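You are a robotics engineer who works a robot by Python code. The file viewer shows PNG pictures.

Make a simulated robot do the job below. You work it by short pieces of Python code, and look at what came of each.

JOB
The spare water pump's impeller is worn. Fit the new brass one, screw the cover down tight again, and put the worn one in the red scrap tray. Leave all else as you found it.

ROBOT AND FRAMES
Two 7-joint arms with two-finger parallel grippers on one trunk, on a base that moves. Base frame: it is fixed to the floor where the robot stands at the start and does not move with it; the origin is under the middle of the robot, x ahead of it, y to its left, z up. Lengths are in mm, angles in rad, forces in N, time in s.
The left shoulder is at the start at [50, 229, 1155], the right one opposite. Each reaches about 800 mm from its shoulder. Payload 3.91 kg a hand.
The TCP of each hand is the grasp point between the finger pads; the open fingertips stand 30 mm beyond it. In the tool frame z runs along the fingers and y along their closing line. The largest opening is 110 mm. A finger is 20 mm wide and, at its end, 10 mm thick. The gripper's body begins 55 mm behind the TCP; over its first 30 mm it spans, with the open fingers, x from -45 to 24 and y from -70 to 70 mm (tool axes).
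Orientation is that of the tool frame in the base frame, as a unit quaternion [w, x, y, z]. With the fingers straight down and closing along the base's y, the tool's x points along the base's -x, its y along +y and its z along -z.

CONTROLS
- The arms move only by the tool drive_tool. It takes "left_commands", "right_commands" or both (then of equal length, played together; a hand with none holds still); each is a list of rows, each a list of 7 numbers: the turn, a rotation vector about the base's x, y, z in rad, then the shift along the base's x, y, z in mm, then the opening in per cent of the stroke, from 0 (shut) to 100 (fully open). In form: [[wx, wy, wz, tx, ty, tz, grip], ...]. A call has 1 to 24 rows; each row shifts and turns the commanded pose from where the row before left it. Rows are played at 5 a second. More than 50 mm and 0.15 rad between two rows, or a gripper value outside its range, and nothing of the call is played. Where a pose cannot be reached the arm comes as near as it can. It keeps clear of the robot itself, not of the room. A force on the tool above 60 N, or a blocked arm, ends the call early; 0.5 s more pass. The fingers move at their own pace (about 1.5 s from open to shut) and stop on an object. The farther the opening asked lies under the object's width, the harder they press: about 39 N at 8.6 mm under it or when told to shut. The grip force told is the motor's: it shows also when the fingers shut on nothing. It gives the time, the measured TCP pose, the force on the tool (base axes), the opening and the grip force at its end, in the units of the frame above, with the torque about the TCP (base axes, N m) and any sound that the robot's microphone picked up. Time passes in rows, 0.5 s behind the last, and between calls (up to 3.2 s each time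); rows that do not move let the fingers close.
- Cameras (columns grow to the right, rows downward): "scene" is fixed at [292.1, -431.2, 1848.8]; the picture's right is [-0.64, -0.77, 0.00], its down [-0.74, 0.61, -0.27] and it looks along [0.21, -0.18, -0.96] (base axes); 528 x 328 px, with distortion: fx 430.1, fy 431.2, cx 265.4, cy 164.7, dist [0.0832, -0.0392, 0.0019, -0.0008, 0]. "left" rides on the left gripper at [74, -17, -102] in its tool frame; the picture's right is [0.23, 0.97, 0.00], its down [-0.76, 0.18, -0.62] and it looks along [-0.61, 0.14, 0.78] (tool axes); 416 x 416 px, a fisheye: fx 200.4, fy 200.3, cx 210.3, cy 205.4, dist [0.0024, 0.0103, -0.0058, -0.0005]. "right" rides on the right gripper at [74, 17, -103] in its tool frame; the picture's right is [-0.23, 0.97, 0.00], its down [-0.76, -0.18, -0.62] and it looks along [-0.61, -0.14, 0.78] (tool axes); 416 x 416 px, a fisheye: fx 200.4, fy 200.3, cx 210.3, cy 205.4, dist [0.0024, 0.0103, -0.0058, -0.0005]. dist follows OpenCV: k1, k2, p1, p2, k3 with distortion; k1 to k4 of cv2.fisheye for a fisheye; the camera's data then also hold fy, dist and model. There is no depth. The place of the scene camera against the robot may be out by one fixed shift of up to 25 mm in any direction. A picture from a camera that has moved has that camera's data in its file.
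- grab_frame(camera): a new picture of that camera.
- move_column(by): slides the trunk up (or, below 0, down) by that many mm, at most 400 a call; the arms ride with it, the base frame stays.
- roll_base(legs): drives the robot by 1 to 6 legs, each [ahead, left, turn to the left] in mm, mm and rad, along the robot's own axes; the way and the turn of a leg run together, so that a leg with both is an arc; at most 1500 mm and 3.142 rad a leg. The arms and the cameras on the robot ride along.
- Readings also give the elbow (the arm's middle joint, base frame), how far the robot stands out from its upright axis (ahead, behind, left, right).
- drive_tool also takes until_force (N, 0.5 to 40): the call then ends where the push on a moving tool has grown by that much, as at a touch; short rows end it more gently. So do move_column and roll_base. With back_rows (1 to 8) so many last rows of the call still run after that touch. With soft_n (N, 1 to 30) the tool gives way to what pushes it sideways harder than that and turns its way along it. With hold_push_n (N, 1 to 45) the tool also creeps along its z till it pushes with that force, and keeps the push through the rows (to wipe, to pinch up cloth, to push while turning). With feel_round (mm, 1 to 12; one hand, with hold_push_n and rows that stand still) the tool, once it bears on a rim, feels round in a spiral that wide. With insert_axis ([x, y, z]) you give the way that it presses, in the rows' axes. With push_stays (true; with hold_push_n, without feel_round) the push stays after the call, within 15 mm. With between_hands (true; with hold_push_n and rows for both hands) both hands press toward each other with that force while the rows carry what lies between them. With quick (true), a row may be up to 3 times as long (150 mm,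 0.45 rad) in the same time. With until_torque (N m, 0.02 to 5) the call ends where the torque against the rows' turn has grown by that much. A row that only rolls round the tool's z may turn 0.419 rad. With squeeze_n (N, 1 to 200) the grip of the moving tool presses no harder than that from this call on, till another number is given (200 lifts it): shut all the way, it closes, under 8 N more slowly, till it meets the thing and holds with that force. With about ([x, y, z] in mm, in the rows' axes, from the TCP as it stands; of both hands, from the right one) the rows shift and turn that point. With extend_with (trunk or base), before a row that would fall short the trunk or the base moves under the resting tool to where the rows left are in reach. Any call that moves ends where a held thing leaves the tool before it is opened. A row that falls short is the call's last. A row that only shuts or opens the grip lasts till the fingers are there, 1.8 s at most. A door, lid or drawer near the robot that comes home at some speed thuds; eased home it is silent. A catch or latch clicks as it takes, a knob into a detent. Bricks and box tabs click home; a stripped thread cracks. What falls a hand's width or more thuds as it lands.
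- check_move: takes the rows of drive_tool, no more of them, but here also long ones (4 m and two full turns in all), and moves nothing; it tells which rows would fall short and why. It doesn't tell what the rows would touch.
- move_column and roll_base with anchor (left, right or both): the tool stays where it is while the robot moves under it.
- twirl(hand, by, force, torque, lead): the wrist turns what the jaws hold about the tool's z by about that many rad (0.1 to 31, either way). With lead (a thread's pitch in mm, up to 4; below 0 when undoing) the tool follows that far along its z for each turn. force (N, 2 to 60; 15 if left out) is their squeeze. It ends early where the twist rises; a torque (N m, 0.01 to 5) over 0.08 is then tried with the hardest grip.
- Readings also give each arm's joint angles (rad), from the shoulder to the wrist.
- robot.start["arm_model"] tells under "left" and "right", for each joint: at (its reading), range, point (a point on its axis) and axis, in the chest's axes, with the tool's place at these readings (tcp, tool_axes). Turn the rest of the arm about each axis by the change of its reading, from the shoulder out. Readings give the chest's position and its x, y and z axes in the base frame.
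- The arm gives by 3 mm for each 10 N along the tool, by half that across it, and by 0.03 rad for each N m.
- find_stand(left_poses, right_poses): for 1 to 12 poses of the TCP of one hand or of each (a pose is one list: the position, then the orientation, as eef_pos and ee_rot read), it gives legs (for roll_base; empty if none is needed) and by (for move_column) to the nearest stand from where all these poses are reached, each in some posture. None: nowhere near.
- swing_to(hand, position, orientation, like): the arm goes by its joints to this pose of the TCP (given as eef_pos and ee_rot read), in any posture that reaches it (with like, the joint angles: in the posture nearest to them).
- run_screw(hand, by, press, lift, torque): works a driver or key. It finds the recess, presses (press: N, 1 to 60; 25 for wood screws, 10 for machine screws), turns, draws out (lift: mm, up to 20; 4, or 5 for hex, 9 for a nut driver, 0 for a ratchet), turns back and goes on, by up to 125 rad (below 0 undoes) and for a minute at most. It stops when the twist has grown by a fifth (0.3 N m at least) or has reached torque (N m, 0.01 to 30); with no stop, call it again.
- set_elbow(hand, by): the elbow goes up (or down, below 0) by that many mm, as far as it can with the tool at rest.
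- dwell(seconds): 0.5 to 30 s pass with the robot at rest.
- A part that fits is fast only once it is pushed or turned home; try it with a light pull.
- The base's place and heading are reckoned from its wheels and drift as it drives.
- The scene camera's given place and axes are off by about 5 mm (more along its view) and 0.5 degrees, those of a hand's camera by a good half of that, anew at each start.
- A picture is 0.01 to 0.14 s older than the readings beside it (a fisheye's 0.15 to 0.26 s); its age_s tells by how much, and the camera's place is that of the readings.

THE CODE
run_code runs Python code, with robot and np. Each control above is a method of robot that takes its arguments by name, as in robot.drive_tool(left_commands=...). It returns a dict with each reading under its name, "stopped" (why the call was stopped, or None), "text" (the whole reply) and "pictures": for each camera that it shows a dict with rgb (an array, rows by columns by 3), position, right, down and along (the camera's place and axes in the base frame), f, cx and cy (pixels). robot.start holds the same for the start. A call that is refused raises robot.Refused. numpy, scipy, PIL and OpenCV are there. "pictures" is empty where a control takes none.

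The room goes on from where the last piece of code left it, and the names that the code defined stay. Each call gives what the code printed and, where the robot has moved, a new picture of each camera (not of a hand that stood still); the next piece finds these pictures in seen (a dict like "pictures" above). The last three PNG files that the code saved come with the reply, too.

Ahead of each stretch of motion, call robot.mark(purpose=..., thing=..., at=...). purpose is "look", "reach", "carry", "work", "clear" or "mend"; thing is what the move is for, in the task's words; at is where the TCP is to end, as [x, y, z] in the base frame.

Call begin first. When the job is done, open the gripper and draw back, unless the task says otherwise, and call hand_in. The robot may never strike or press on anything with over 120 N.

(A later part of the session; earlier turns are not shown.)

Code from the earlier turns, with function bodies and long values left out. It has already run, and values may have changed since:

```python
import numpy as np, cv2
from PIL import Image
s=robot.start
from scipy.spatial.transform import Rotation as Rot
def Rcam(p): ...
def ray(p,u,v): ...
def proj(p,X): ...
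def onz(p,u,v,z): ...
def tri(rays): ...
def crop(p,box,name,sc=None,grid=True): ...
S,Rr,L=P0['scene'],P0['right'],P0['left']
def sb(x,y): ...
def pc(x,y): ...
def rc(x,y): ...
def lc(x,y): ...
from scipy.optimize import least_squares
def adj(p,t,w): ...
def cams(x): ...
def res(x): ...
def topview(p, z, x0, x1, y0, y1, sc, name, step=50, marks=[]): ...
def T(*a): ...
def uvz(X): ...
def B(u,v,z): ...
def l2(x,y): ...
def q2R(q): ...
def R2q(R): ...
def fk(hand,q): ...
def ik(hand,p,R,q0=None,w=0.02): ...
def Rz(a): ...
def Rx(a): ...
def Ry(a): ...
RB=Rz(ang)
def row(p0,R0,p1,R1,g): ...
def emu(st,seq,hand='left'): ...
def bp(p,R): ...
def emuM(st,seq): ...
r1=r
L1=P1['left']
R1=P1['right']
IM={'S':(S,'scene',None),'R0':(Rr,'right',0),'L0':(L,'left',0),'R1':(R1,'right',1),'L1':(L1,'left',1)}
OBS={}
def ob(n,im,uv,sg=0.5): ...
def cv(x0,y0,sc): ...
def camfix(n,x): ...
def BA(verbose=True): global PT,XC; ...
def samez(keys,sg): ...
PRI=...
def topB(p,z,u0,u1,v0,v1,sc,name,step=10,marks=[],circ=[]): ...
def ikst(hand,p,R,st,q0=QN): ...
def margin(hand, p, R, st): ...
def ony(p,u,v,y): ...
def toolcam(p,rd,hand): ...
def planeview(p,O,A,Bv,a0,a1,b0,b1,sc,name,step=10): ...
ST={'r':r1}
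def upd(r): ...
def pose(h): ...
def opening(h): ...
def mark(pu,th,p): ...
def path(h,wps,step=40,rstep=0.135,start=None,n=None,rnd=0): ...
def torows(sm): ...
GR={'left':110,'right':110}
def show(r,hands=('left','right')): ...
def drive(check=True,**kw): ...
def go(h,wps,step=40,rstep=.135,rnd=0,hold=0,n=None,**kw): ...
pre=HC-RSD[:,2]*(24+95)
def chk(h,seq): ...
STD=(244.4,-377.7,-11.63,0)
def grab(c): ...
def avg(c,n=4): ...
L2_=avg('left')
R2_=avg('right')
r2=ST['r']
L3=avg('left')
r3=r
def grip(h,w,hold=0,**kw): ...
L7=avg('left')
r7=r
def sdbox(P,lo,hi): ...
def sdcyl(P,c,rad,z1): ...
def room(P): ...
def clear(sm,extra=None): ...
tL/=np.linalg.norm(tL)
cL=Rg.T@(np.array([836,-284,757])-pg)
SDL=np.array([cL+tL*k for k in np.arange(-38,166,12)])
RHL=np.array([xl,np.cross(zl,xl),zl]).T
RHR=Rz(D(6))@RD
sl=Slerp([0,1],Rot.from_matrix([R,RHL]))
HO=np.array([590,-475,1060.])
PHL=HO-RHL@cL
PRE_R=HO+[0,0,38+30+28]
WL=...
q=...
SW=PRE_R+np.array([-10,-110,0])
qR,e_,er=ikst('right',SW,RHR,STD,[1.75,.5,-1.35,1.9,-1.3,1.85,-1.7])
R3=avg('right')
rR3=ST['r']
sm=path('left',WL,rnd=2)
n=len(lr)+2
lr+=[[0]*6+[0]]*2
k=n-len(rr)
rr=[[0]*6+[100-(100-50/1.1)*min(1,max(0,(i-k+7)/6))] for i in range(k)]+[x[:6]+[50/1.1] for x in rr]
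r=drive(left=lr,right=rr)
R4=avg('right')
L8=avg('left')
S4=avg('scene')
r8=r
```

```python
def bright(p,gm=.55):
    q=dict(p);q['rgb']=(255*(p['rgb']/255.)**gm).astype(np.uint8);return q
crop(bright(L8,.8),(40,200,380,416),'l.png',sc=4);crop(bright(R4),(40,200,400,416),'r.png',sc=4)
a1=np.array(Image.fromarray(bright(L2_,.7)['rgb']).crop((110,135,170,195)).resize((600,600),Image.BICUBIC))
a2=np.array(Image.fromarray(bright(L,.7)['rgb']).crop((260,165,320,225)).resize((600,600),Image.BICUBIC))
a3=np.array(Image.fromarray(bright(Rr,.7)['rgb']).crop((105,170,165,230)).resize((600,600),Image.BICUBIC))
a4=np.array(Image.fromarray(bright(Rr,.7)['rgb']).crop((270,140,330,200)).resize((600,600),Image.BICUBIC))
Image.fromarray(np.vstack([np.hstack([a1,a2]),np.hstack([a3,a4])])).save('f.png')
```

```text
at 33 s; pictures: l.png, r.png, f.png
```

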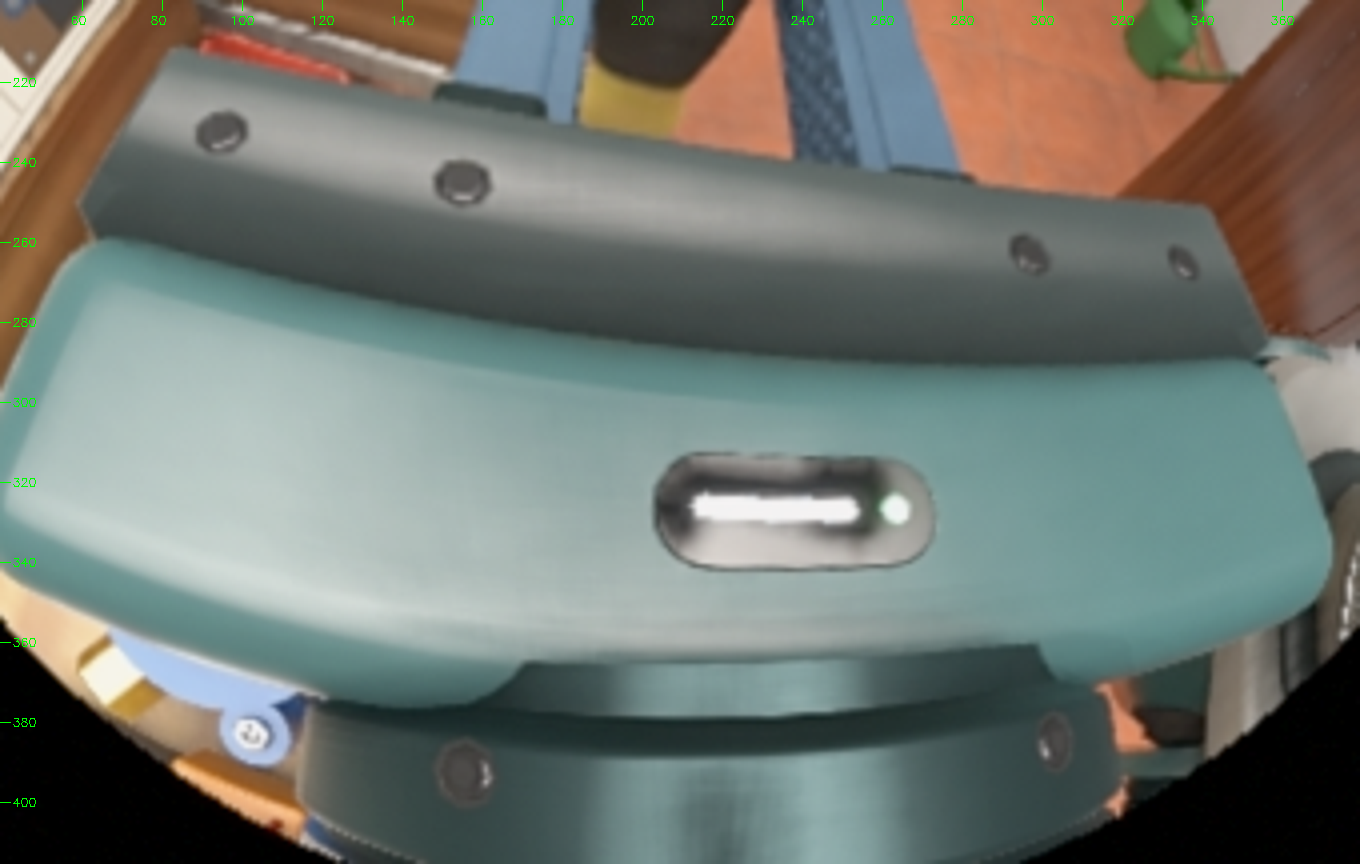

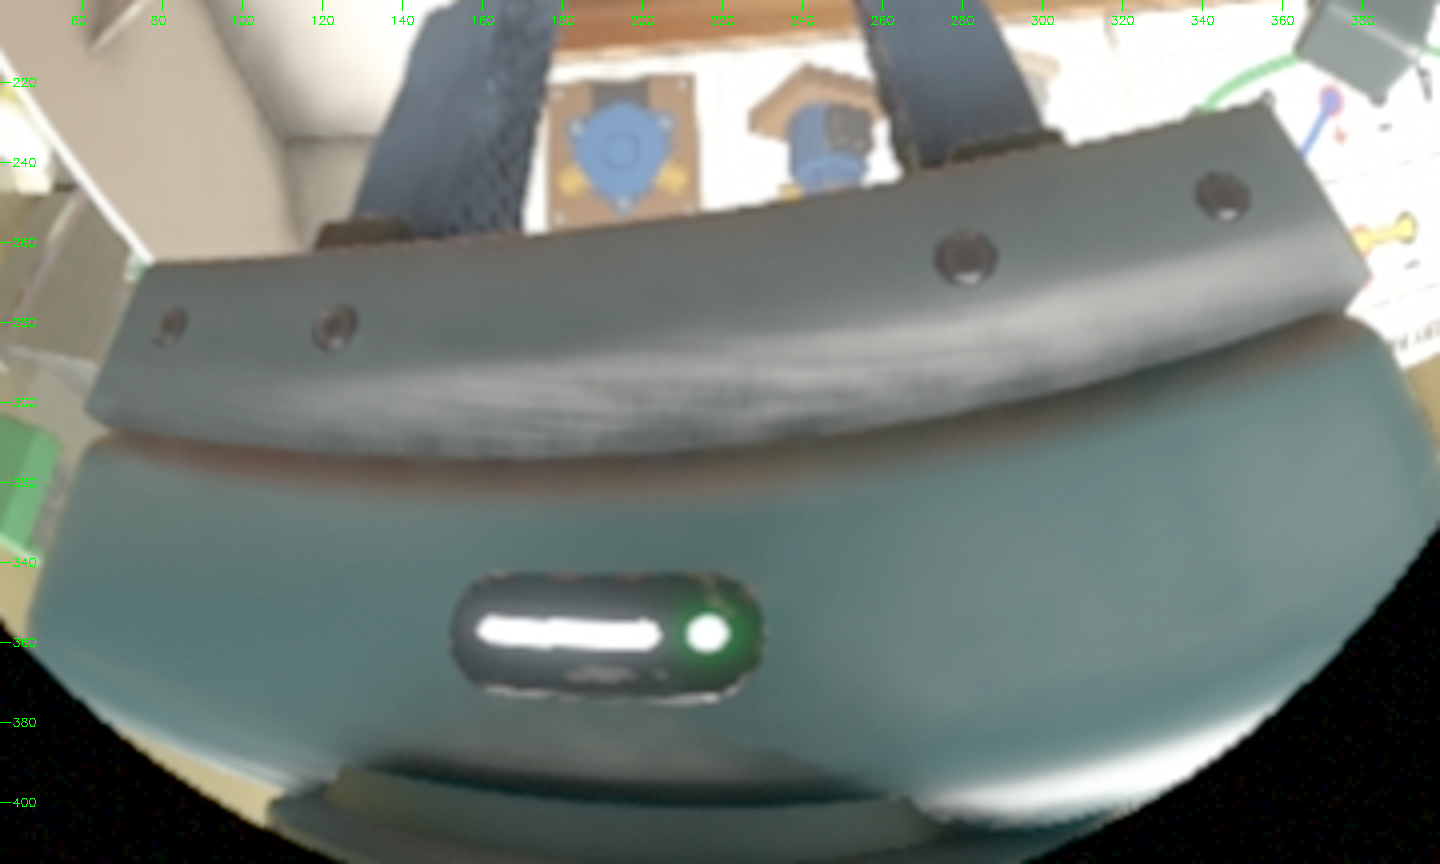

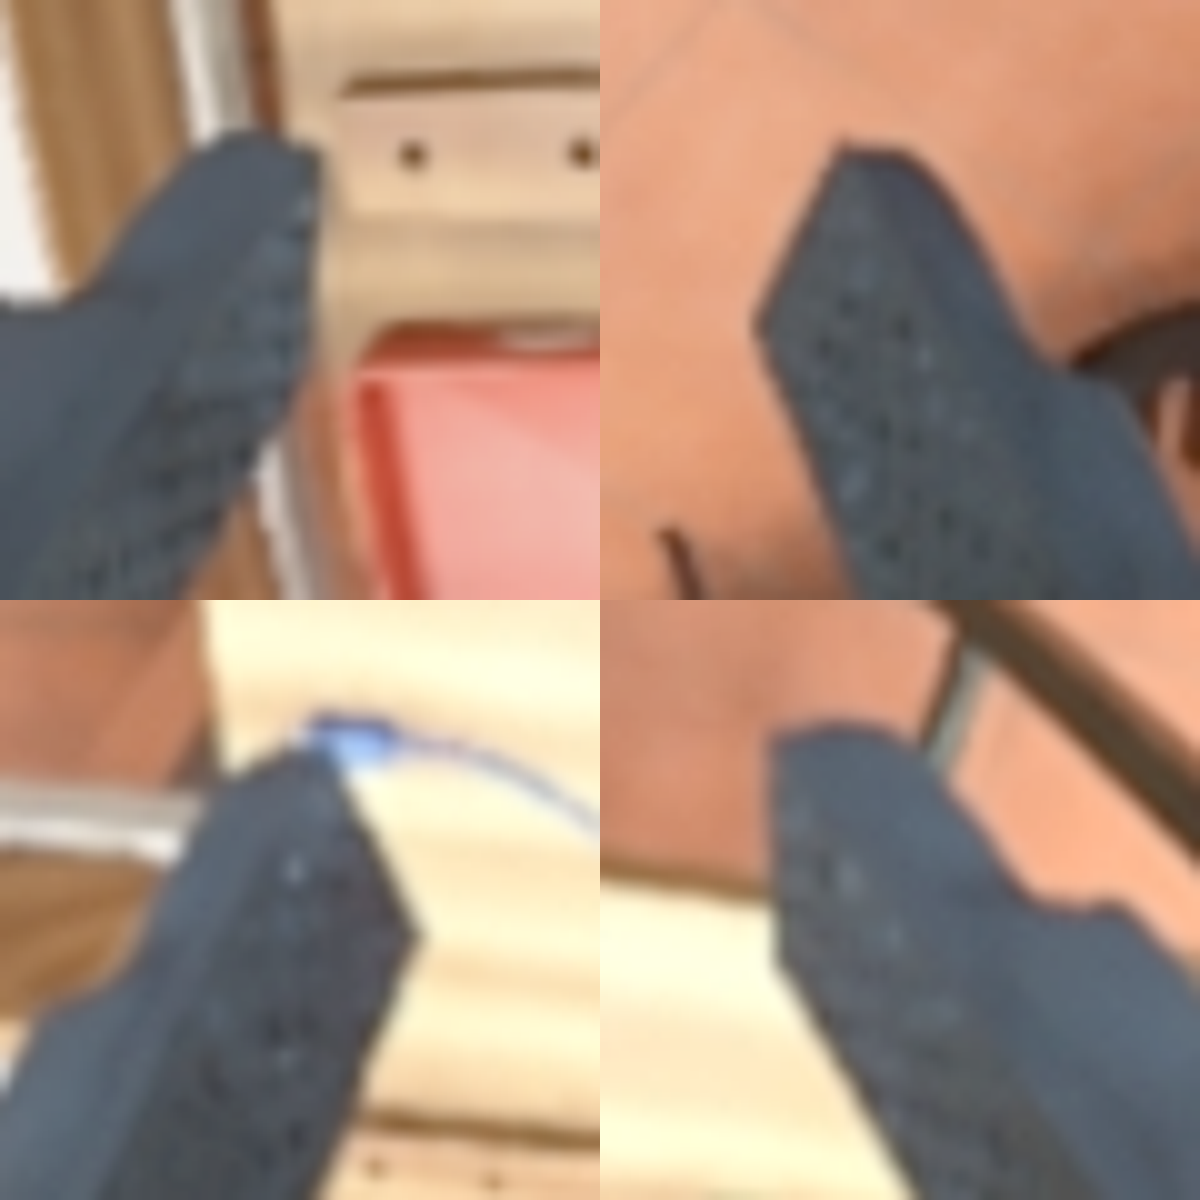

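```python
k4=cv(40,200,4)
GF={'left':[('a',-1,k4(221,132)),('b',-1,k4(463,183)),('b',1,k4(1029,254)),('a',1,k4(1183,263)),('c',-1,k4(171,46)),('c',1,k4(1210,205)),('led',1,k4(895,509)),('fl',-1,k4(465,773)),('fl',1,k4(1053,743)),('d',-1,k4(78,203)),('d',1,k4(1271,345)),
 ('e',-1,cv(110,135,10)(322,152)),('f',-1,cv(110,135,10)(305,385)),('e',1,cv(260,165,10)(242,143)),('f',1,cv(260,165,10)(155,325))],
'right':[('a',-1,k4(170,326)),('b',-1,k4(335,328)),('b',1,k4(966,258)),('a',1,k4(1223,196)),('c',-1,k4(150,265)),('c',1,k4(1270,106)),('led',1,k4(707,633)),('d',-1,k4(84,408)),('d',1,k4(1371,274)),
 ('e',-1,cv(105,170,10)(322,142)),('f',-1,cv(105,170,10)(421,337)),('e',1,cv(270,140,10)(168,138)),('f',1,cv(270,140,10)(175,360))]}
G0={'a':(22,46,-63),'b':(22,25,-63),'c':(22,54,-55),'d':(22,54,-73),'led':(24,7,-87),'fl':(30,15,-105),'e':(10,55,30),'f':(-10,55,30)}
GN=list(G0)
TC={'left':toolcam(L,s,'left'),'right':toolcam(Rr,s,'right')}
print([ (TC[h]['position'],toolcam(p_,r8,h)['position']) for h,p_ in(('left',L8),('right',R4))])
def mountfix(p,c,x):
    k=6 if c=='right' else 12
    Rc=Rcam(p);return adj(p,Rc@x[k:k+3],Rc@x[k+3:k+6])
from scipy.sparse import lil_matrix
JIT={}
def BA(verbose=True,sj=.6):
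    global XC,PT,GPT,JIT
    names=[k for k in OBS if len(OBS[k])>1]
    ims=[n for n in IM if IM[n][1]!='scene' and any(n in OBS[k] for k in names)]
    nc=24;ng=3*len(GN);nj=6*len(ims)
    C={n:camfix(n,XC) for n in IM}
    X0=np.array([tri([ray(C[i],*uv) for i,(uv,sg) in OBS[k].items()])[0] for k in names])
    per={n:[(j,OBS[k][n]) for j,k in enumerate(names) if n in OBS[k]] for n in IM}
    def res(x,det=False):
        G=x[nc:nc+ng].reshape(-1,3);J=x[nc+ng:nc+ng+nj].reshape(-1,6);X=x[nc+ng+nj:].reshape(-1,3);r=[]
        for n,l in per.items():
            if not l: continue
            cm=camfix(n,x)
            if n in ims: j=J[ims.index(n)];cm=adj(cm,j[:3],j[3:]/1000)
            e=(proj(cm,X[[j for j,_ in l]])-np.array([o[0] for _,o in l]))
            if det:
                for (j,_),ee in zip(l,e):
                    if np.linalg.norm(ee)>1.3: print('  res',n,names[j],ee)
            r+=list((e/np.array([[o[1]] for _,o in l])).ravel())
        for h in GF:
            e=proj(mountfix(TC[h],h,x),[G[GN.index(k)]*[1,sg,1] for k,sg,uv in GF[h]])-np.array([uv for _,_,uv in GF[h]])
            if det: print(h,'gripper rms',np.sqrt((e**2).mean()),np.abs(e).max())
            r+=list((e/.5).ravel())
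        g=dict(zip(GN,G))
        r+=[(g['c'][2]+55)/.5,(g['e'][2]-30)/.4,(g['f'][2]-g['e'][2])/.1,(g['e'][0]+g['f'][0])/.1,(g['e'][0]-10)/.7,(g['e'][1]-55)/.5,(g['e'][1]-g['f'][1])/.1,(g['a'][0]-g['b'][0])/.1,(g['a'][2]-g['b'][2])/.1,(g['c'][0]-g['d'][0])/.5,(g['fl'][0]-30)/10]
        r+=list(x[0:3]/18)+list(x[3:6]/0.007)+list(x[6:9]/[3,3,4])+list(x[9:12]/0.005)+list(x[12:15]/[3,3,4])+list(x[15:18]/0.005)
        r+=list(x[18:21]/[12,12,.02])+list(x[21:24]/[2,2,.005])+list((J/[sj,sj,sj,2,2,2]).ravel())
        d=dict(zip(names,X))
        for f in PRI: r+=list(f(d))
        return np.array(r)
    o=least_squares(res,np.r_[XC,np.array([G0[k] for k in GN],float).ravel(),np.zeros(nj),X0.ravel()],x_scale='jac',loss='soft_l1',f_scale=2,max_nfev=25)
    XC=o.x[:nc];PT=dict(zip(names,o.x[nc+ng+nj:].reshape(-1,3)));GPT=dict(zip(GN,o.x[nc:nc+ng].reshape(-1,3)));JIT=dict(zip(ims,o.x[nc+ng:nc+ng+nj].reshape(-1,6)))
    res(o.x,True)
    print('cost',o.cost,XC[:18].reshape(6,3)*[[1],[1000],[1],[1000],[1],[1000]],XC[18:])
    if verbose:
        print(GPT)
        for k,X in PT.items():
            if verbose is True or k in verbose: print(k,uvz(X))
IM.update({'R3':(R3,'right',2),'R4':(R4,'right',2),'L8':(L8,'left',2),'L7':(L7,'left',2)})
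g=cv(130,70,6);ob('hang','L4',g(562,467),.7)
k5=cv(130,70,5)
ob('hole2','R4',k5(282,379));ob('hole3','R4',k5(205,389));ob('sR','R4',k5(675,361),.8);ob('blueplugR','R4',k5(161,74));ob('blueplugL','R4',k5(665,28))
ob('sL','L8',k4(252,734),.7)
BA()
crop(L7,(280,50,416,290),'l.png',sc=5);crop(R3,(190,65,370,190),'r.png',sc=7)
```

```text
[(array([  73.5 ,  -18.9 , -102.25]), array([  73.72,  -17.33, -100.81])), (array([  75.8 ,   17.5 , -101.94]), array([  74.08,   17.95, -101.52]))]
  res L1 blueplugL [-1.32 -0.54]
  res L3 sL [-1.37 -0.29]
left gripper rms 0.49840182395098687 1.4429226876441703
right gripper rms 0.4611203856177643 1.2942236351267127
cost 48.266264606653905 [[ 3.28 21.3  -5.17]
 [ 3.52  1.35  1.85]
 [-0.52 -1.23  8.22]
 [ 6.45 -2.35 -1.8 ]
 [ 0.11  0.84  0.01]
 [ 0.1  -6.3   3.41]] [ 0.43 -0.65 -0.01  0.42 -0.4   0.  ]
{'a': array([ 23.07,  45.86, -63.61]), 'b': array([ 23.08,  25.11, -63.62]), 'c': array([ 22.33,  55.32, -55.07]), 'd': array([ 22.41,  55.07, -73.56]), 'led': array([ 24.62,   6.43, -87.61]), 'fl': array([  19.85,   19.14, -105.61]), 'e': array([ 9.55, 55.93, 29.9 ]), 'f': array([-9.55, 55.96, 29.9 ])}
blueplugL [ 532.92 -348.32  747.17]
blueplugR [ 528.24 -589.39  746.82]
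greenplug [ 550.59 -148.32  747.24]
greenplug2 [553.68 176.7  747.17]
tablecorner [ 442.04 -633.28  734.17]
basescrewL [ 614.86 -287.54  770.19]
basescrewR [ 613.6  -403.44  770.17]
hole1 [ 695.25 -514.06  755.5 ]
hole2 [ 695.24 -555.92  755.47]
hole3 [ 694.62 -597.69  755.48]
imp [665.23 158.39 743.33]
batcorner [ 585.35 -232.04  837.9 ]
yplug [479.34 102.72 746.85]
basescrewRB [ 729.19 -404.72  770.2 ]
sR [ 648.51 -386.13  908.24]
sL [ 648.74 -305.52  908.27]
sB [ 719.08 -346.42  908.17]
knob [ 671.96 -345.86  922.26]
collar [ 838.7  -232.45  754.4 ]
hang [ 836.89 -308.08  768.28]
railR [ 857.94 -631.67  831.66]
basescrewLB [ 730.31 -289.07  770.18]
tip [ 839.47 -120.23  743.68]
batfar [ 782.41 -238.41  835.87]
at 33 s; pictures: l.png, r.png
```

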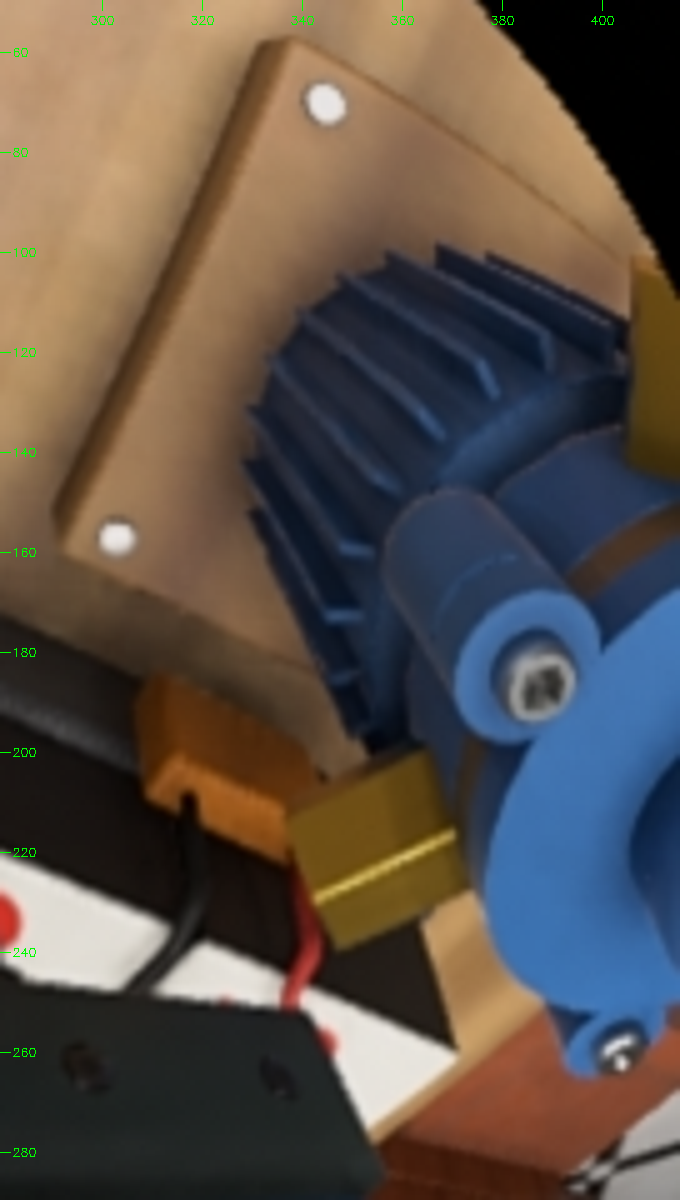

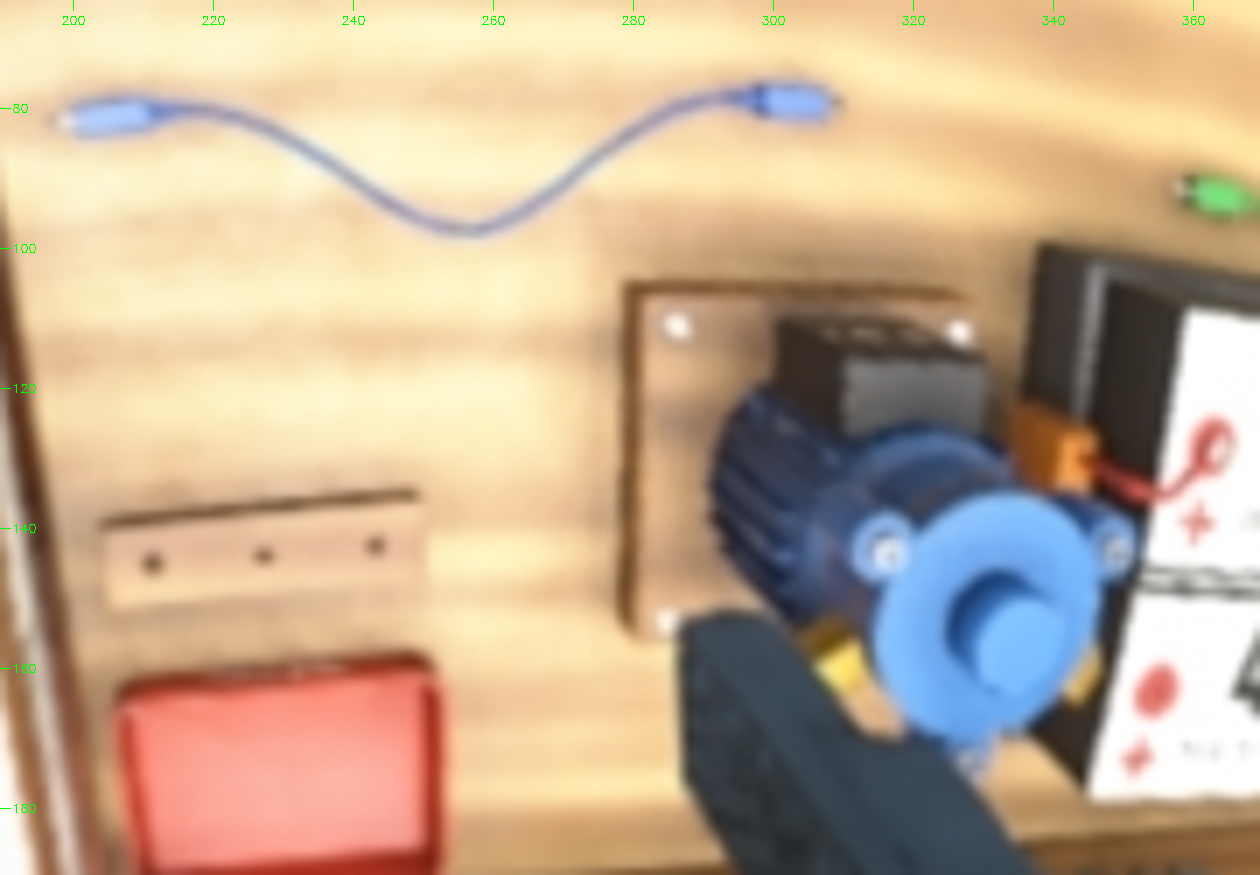

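```python
prs={'left':[(L,s),(L1,r1),(L2_,r2),(L3,r3),(L7,r7),(L8,r8)],'right':[(Rr,s),(R1,r1),(R2_,r2),(R3,rR3),(R4,r8)]}
MT={}
for h in prs:
    tc=[toolcam(p_,rd,h) for p_,rd in prs[h]]
    Ps=np.array([t['position'] for t in tc]);Rm=Rot.from_matrix([Rcam(t) for t in tc]);mean=Rm.mean()
    print(h,Ps,Ps.mean(0),(Rm*mean.inv()).as_rotvec()*1000)
    nom=np.array([74,-17,-102.]) if h=='left' else np.array([74,17,-103.])
    pm=np.clip(Ps.mean(0),nom-.4,nom+.4)
    MT[h]=(pm,mean.as_matrix())
    t=dict(tc[0]);t['position']=pm;t['right'],t['down'],t['along']=mean.as_matrix().T;TC[h]=t
def toolfrompic(p,h):
    R=Rcam(p)@MT[h][1].T;return RB.T@(p['position']-R@MT[h][0]),RB.T@R
for n,p_,h,rd,cmd in [('L3',L3,'left',r3,pre),('L8',L8,'left',r8,PHL),('R3',R3,'right',rR3,SW),('R4',R4,'right',r8,PRE_R)]:
    a_,b_,_=fk(h,rd[h+'_joint angles']);f=RB.T@(np.array(rd['chest axes']).T@a_+rd['chest position'])
    print(n,toolfrompic(p_,h)[0],uvz(np.array(rd[h+'_eef_pos'])),cmd,f)
k=cv(280,50,5);ob('basescrewRB','L7',k(325,104));ob('basescrewLB','L7',k(117,537));ob('sB','L7',k(541,686),.7);ob('sL','L7',k(622,1053),.8)
k=cv(190,65,7)
for n,q in {'hole1':(376,545),'hole2':(263,555),'hole3':(153,563),'basescrewR':(677,325),'basescrewL':(959,331),'sR':(889,551),'sL':(1117,548),'knob':(1018,644),'blueplugL':(794,102),'blueplugR':(112,117),'greenplug':(1222,195)}.items(): ob(n,'R3',k(*q),.6)
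BA(['sR','sL','sB','knob','hole1','hole2','hole3'])
```

```text
left [[  73.5   -18.9  -102.25]
 [  73.27  -18.38 -103.05]
 [  72.41  -16.77 -101.66]
 [  75.24  -19.2  -100.49]
 [  74.94  -19.   -102.72]
 [  73.72  -17.33 -100.81]] [  73.85  -18.26 -101.83] [[ 1.16 -0.12  0.5 ]
 [ 0.34  0.41 -0.67]
 [-1.63  1.79  2.44]
 [-2.2  -0.04 -1.33]
 [ 1.2  -0.57 -0.34]
 [ 1.13 -1.47 -0.6 ]]
right [[  75.8    17.5  -101.94]
 [  75.08   18.65 -101.6 ]
 [  73.1    17.68 -103.77]
 [  73.12   17.6  -102.64]
 [  74.08   17.95 -101.52]] [  74.24   17.87 -102.29] [[-0.06  0.51 -0.35]
 [ 1.52 -0.8   0.3 ]
 [-0.22 -1.13  0.25]
 [-0.27  1.49  0.28]
 [-0.97 -0.07 -0.48]]
L3 [ 807.85 -291.91  871.55] [ 806.04 -290.61  872.5 ] [ 805.82 -291.37  871.95] [ 807.68 -290.98  871.73]
L8 [ 588.04 -455.39 1063.  ] [ 587.94 -454.51 1063.4 ] [ 587.76 -453.64 1063.26] [ 587.33 -455.46 1065.14]
R3 [ 580.48 -584.8  1156.53] [ 579.55 -585.1  1156.6 ] [ 580. -585. 1156.] [ 580.   -585.04 1156.74]
R4 [ 591.58 -472.82 1152.11] [ 591.49 -473.52 1153.2 ] [ 590. -475. 1156.] [ 589.92 -473.67 1154.46]
  res L0 sL [-1.27  0.43]
  res L1 blueplugL [-1.29 -0.37]
  res L3 sL [-1.25 -0.76]
left gripper rms 0.490646767348708 1.4192490333351202
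right gripper rms 0.4525276906932554 1.3410319222541887
cost 49.660596276632035 [[ 1.24 21.93 -4.26]
 [ 2.63 -0.94  2.59]
 [-0.61 -3.31  7.83]
 [ 3.23 -3.46 -0.6 ]
 [-1.71  0.77 -0.32]
 [-1.46 -4.84  2.41]] [ 0.57  0.23 -0.01  0.77  0.24  0.  ]
{'a': array([ 23.05,  46.07, -63.34]), 'b': array([ 23.05,  25.25, -63.35]), 'c': array([ 22.56,  55.3 , -55.01]), 'd': array([ 22.63,  55.12, -73.43]), 'led': array([ 24.41,   6.47, -87.39]), 'fl': array([  19.52,   19.35, -105.53]), 'e': array([ 9.54, 55.91, 29.87]), 'f': array([-9.53, 55.93, 29.86])}
hole1 [ 696.65 -514.47  755.01]
hole2 [ 696.6  -556.52  754.98]
hole3 [ 695.89 -598.3   754.99]
sR [ 648.85 -386.53  908.46]
sL [ 649.17 -305.49  908.47]
sB [ 719.6  -346.44  908.43]
knob [ 672.62 -345.96  921.91]
at 33 s; pictures: none, as the robot has not moved
```

```python
def cam(p,c):
    q=mountfix(p,c,XC) if c!='scene' else adj(p,XC[0:3],XC[3:6])
    q['position']=RB.T@q['position']
    for k in('right','down','along'):q[k]=RB.T@q[k]
    return q
def camat(p,h,P,R):
    t=mountfix(TC[h],h,XC);q=dict(p);q['position']=P+R@t['position']
    for k in('right','down','along'):q[k]=R@t[k]
    return q
def overlay(c,box,sc,name,pts=[],curves=[]):
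    crop(c,box,name,sc=sc);im=np.array(Image.open(name))
    f=lambda X:((proj(c,X)-box[:2]+.5)*sc-.5)
    for X in pts:
        q=f(X)[0];cv2.drawMarker(im,(int(round(q[0])),int(round(q[1]))),(255,0,255),cv2.MARKER_CROSS,9,1)
    for X in curves: cv2.polylines(im,[(f(X)*16).astype(np.int32)],False,(255,0,255),1,cv2.LINE_AA,4)
    Image.fromarray(im).save(name)
def ring(c,rad,ax=(0,0,1),n=40):
    ax=np.array(ax,float);e1=np.cross(ax,[1,0.1,0]);e1/=np.linalg.norm(e1);e2=np.cross(ax,e1);t=np.linspace(0,2*np.pi,n)
    return np.array(c)+rad*(np.cos(t)[:,None]*e1+np.sin(t)[:,None]*e2)
def fkpose(h,rd=None):
    rd=rd or ST['r'];a_,b_,_=fk(h,rd[h+'_joint angles']);A=np.array(rd['chest axes']).T
    return RB.T@(A@a_+rd['chest position']),RB.T@A@b_
def fuse(h,pic=None,rd=None,pred=None):
    rd=rd or ST['r']
    c=[(RB.T@np.array(rd[h+'_eef_pos']),RB.T@q2R(rd[h+'_ee_rot'])),fkpose(h,rd)]
    if pic is not None: c.append(toolfrompic(pic,h))
    if pred is not None: c.append(pred)
    return np.mean([x[0] for x in c],0),Rot.from_matrix([x[1] for x in c]).mean().as_matrix()
pl,Rl=fuse('left',L8);pr,Rr_=fuse('right',R4)
cl=camat(L8,'left',pl,Rl);cr=camat(R4,'right',pr,Rr_);cs=cam(S4,'scene')
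k8=cv(110,20,4);k6=cv(250,110,6)
def bis(c,a_,b_):
    o,d1=ray(c,*a_);_,d2=ray(c,*b_);d=d1+d2;return o,d/np.linalg.norm(d),np.arccos(d1@d2)/2
o1,d1,h1=bis(cl,k8(351,517),k8(552,541));o2,d2,h2=bis(cr,k5(320,432),k5(492,428))
cap,e_=tri([(o1,d1),(o2,d2)]);print('cap',cap,e_,np.linalg.norm(cap-o1)*np.sin(h1),np.linalg.norm(cap-o2)*np.sin(h2),'scene',tri([(o2,d2),ray(cs,*k6(485,293))]))
_,d1b,_=bis(cl,k8(303,806),k8(404,822));_,d2b=ray(cr,*k5(400,231))
n1=np.cross(d1,d1b);n2=np.cross(d2,d2b);ax=np.cross(n1,n2);ax/=np.linalg.norm(ax);ax*=-np.sign(ax[2]);print('axis',ax,'from left hand model',Rl@tL,pl+Rl@cL)
tip,e_=tri([(cap,ax),(o2,d2b)]);print('tip',tip,e_,np.linalg.norm(tip-cap))
print(pl,pr)
prof=[(-12,8),(-7,14),(0,16.2),(9,15.7),(30,15.7),(46,15),(64,11.5),(76,12.3),(88,10),(100,3),(180,3)]
for c,bx,sc,nm in((cr,(170,100,250,190),10,'r.png'),(cl,(170,110,270,245),7,'l.png')):
    overlay(c,np.array(bx),sc,nm,[cap,cap+ax*190],[ring(cap+ax*t,rr,ax) for t,rr in prof])
```

```text
cap [ 589.67 -474.28 1086.  ] [0.7, 0.7] 16.077263372448556 15.050370193780562 scene (array([ 583.76, -473.37, 1097.75]), [0.0, 0.0])
axis [ 0.01 -0.02 -1.  ] from left hand model [-0.01  0.   -1.  ] [ 590.04 -476.47 1060.55]
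tip [ 592.28 -477.54  909.1 ] [0.1, 0.1] 176.9457028886649
[ 587.77 -455.12 1063.85] [ 591.   -473.34 1153.26]
at 33 s; pictures: r.png, l.png
```

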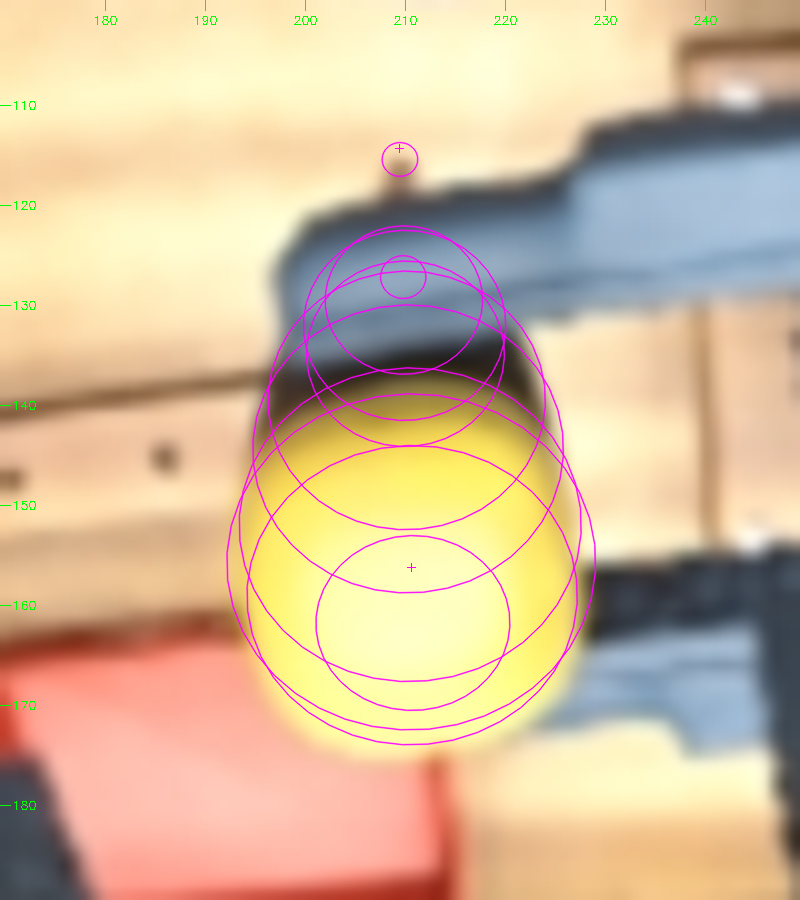

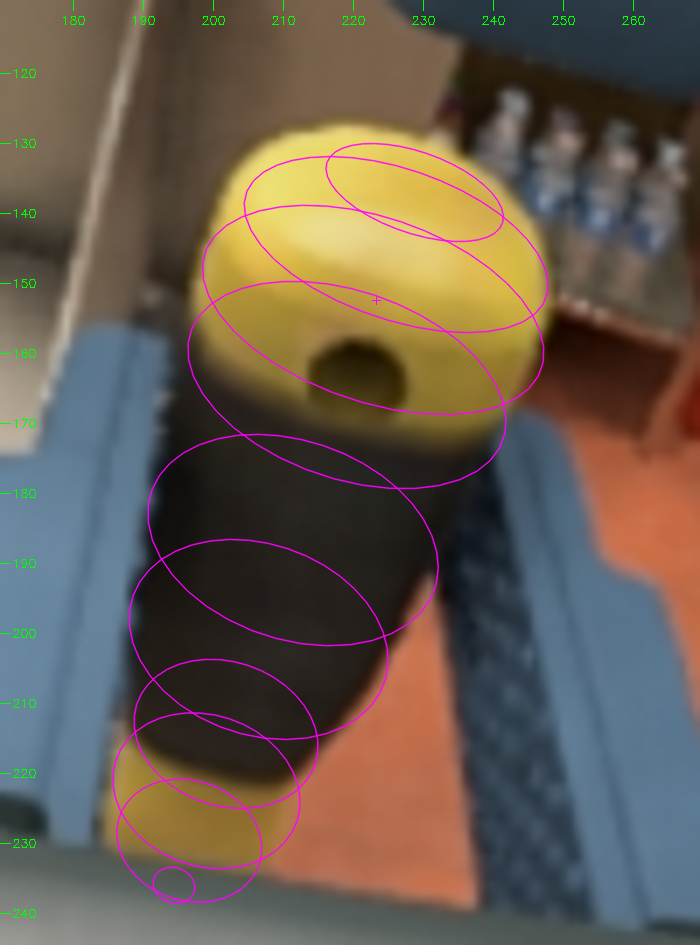

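```python
PRED={}
def pose(h):
    return fuse(h,pred=PRED.get(h))
_drive=drive
def drive(check=True,**kw):
    hs=[h for h in('left','right') if h in kw];pre_={h:pose(h) for h in hs};rows={h:kw[h] for h in hs}
    cm={h+'_commands':kw.pop(h) for h in hs}
    if check:
        t=robot.check_move(**cm)['text']
        if 'every row' not in t: print('CHECK:',t);raise RuntimeError(t)
    r=upd(robot.drive_tool(**cm,**kw))
    for h in hs:
        GR[h]=rows[h][-1][6]*1.1
        if r['stopped'] or any(k in kw for k in('hold_push_n','soft_n','about')): PRED.pop(h,None);continue
        p,R=pre_[h]
        for x in rows[h]: p=p+RB.T@np.array(x[3:6]);R=Rot.from_rotvec(RB.T@np.array(x[:3])).as_matrix()@R
        PRED[h]=(p,R)
    show(r,hs);return r
def frame(z,y):
    z=np.array(z,float);z/=np.linalg.norm(z);y=np.array(y,float);y=y-z*(y@z);y/=np.linalg.norm(y);return np.array([np.cross(y,z),y,z]).T
axs=np.array([0.004,-0.016,-1]);axs/=np.linalg.norm(axs)
RG=frame(axs,-Rl[:,2]);PG=np.array([590,-474.6,1087])+axs*27
mark('reach','screwdriver',PG)
r=go('right',[(PG-axs*65,RG,None),(PG,RG,None)],step=12,until_force=4)
if not r['stopped']:
    R5=avg('right',2);L9=avg('left',2);crop(R5,(130,90,310,270),'r.png');crop(L9,(110,20,330,260),'l.png')
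```

```text
right uvz [ 589.46 -475.7  1061.13] zax [0.006, -0.009, -1.0] xax [-0.994, -0.108, -0.005] F [-0.22  0.03  1.  ] T [0.02 0.01 0.  ] open 50.1 0.0 q [1.861, 0.38, -1.553, 1.932, -1.281, 1.595, -1.895]
clock: 36.7 | right joints allow a turn about the tool's z of: [5.76, -1.047] | chest position: [104.3, -438.6, 1154.4] | stops so far: 2
at 37 s; pictures: scene, right, r.png, l.png
```

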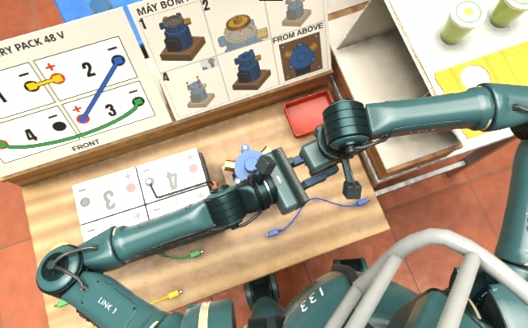

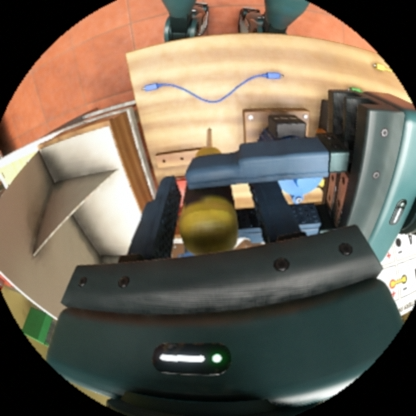

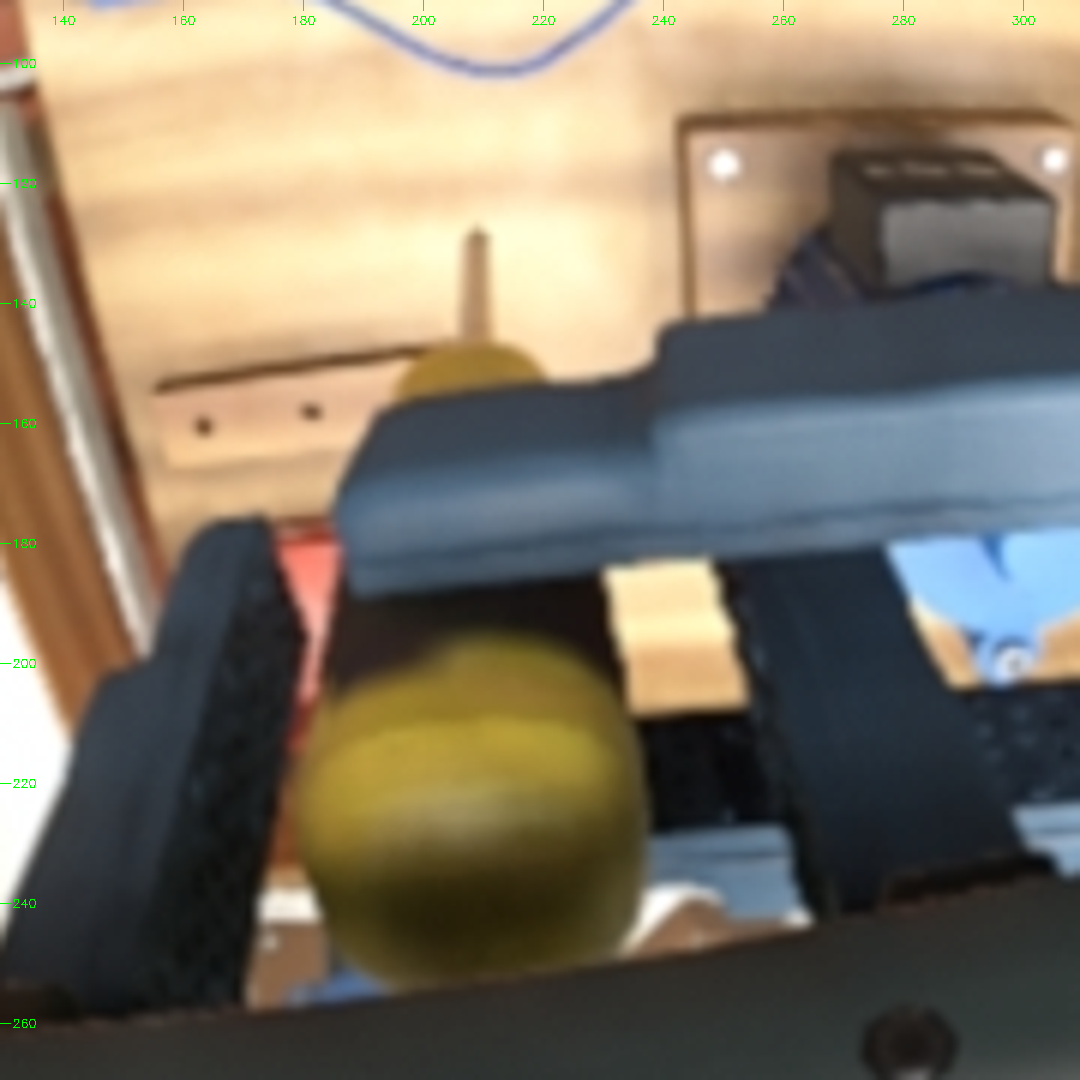

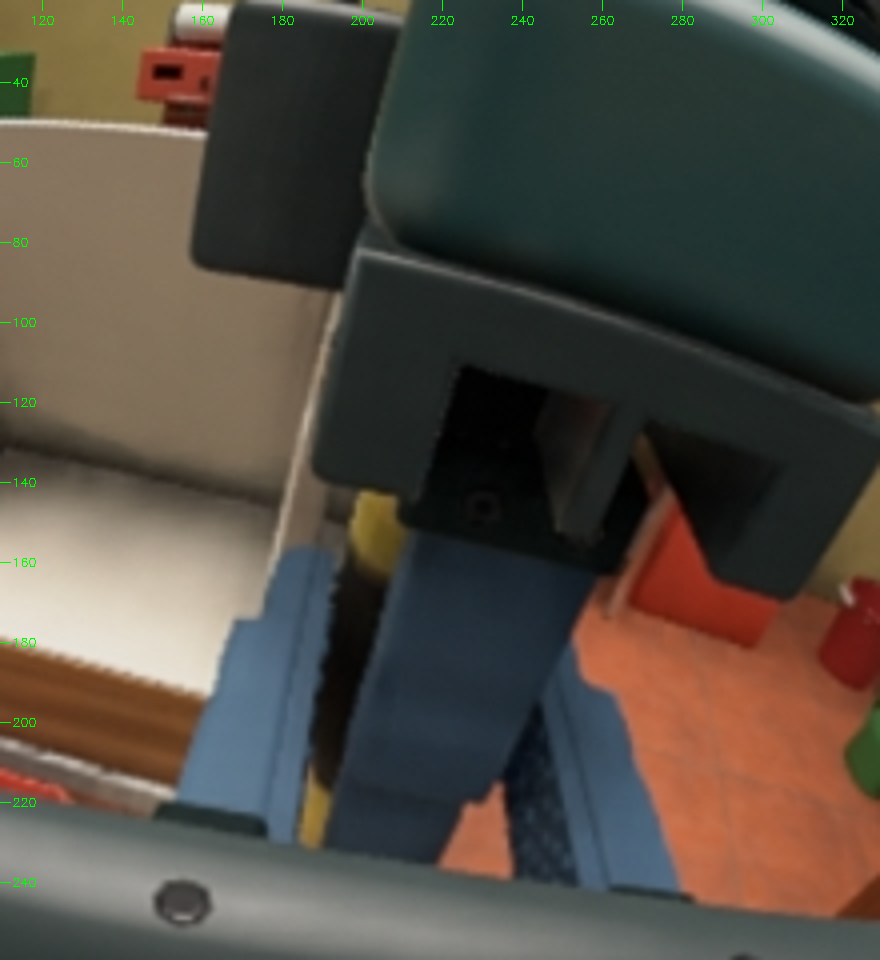

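```python
def tcam(p,h): return camat(p,h,np.zeros(3),np.eye(3))
tr=tcam(R5,'right');k=cv(130,90,6)
for z in (155,160,165): print(z,onz(tr,*k(477,226),z))
o_,d_,hh=bis(tr,k(298,815),k(649,805));print([o_+d_*(z-o_[2])/d_[2] for z in(-25,-27,-30)],15.2/np.sin(hh),o_+d_*15.2/np.sin(hh))
overlay(tr,np.array((150,110,270,270)),7,'r.png',[(0,0,162)],[ring((0,0,-27+t),rr) for t,rr in prof])
pl,Rl=fuse('left',L9);pr,Rr_=fuse('right',R5,pred=PRED['right']);print(Rr_.T@(pl+Rl@cL-pr),Rr_.T@Rl[:,1],Rr_.T@Rl[:,2])
```

```text
155 [  3.09  -2.22 155.  ]
160 [  1.71  -2.59 160.  ]
165 [  0.32  -2.97 165.  ]
[array([  7.45,   0.04, -25.  ]), array([  9.32,   0.51, -27.  ]), array([ 12.11,   1.21, -30.  ])] 104.63583095096182 [  1.83  -1.37 -18.97]
[-0.36 -0.75  0.96] [ 1.    0.   -0.01] [ 0.   -0.99  0.16]
at 37 s; pictures: r.png
```

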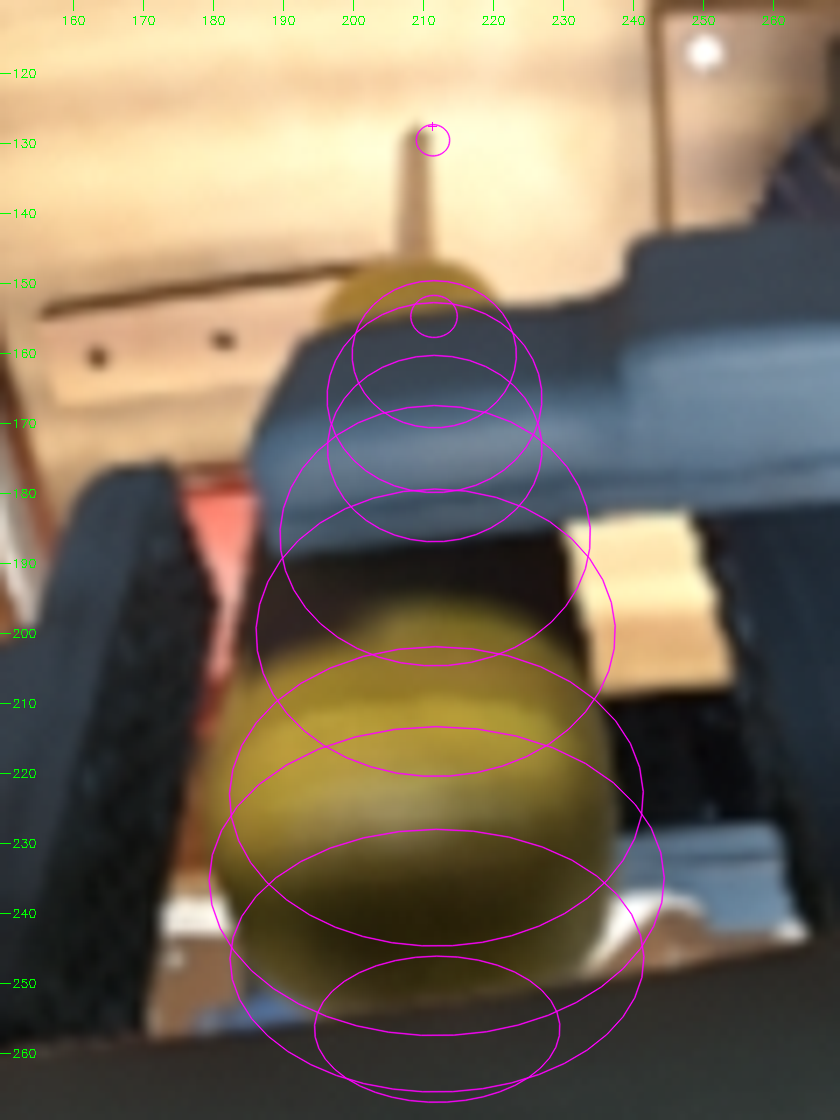

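```python
p,R=pose('right');d=RB@(R@np.array([0.3,-1.7,0]))
r=drive(check=False,right=[[0,0,0]+[float(x) for x in d]+[36/1.1],[0]*7,[0]*7])
print(ST['r']['left_contact_force'])
if 25<opening('right')<34:
    mark('clear','screwdriver',(690,-222,935))
    r=grip('left',52)
    R6=avg('right',2);crop(R6,(130,90,310,270),'r.png')
    print(opening('right'),ST['r']['right_contact_force'])
```

```text
right uvz [ 589.35 -477.91 1061.3 ] zax [0.003, -0.013, -1.0] xax [-0.995, -0.103, -0.002] F [ 1.22 -1.05  0.6 ] T [-0.01  0.02  0.  ] open 29.1 39.6 q [1.862, 0.379, -1.557, 1.929, -1.279, 1.604, -1.89]
clock: 37.5 | left_mean force: [-0.63, 0.62, -0.73] | right_mean force: [0.79, -0.85, 0.23] | right joints allow a turn about the tool's z of: [5.76, -1.047] | chest position: [104.2, -438.6, 1154.4] | stops so far: 2
[0.1, 0.6, -1.1]
left uvz [ 587.3  -455.01 1063.8 ] zax [0.105, -0.984, -0.147] xax [0.024, -0.145, 0.989] F [ 0.88  0.21 -0.6 ] T [ 0.02 -0.   -0.02] open 51.7 0.0 q [0.988, 0.909, -1.216, 2.403, -2.313, 0.349, 0.424]
clock: 38.3 | left_mean force: [-0.26, 0.5, -0.11] | right_mean force: [0.02, -0.38, -0.12] | left joints allow a turn about the tool's z of: [4.014, -3.491] | chest position: [104.2, -438.6, 1154.4] | stops so far: 2
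29.1 [0.0, -0.4, -0.2]
at 38 s; pictures: scene, right, left, r.png
```

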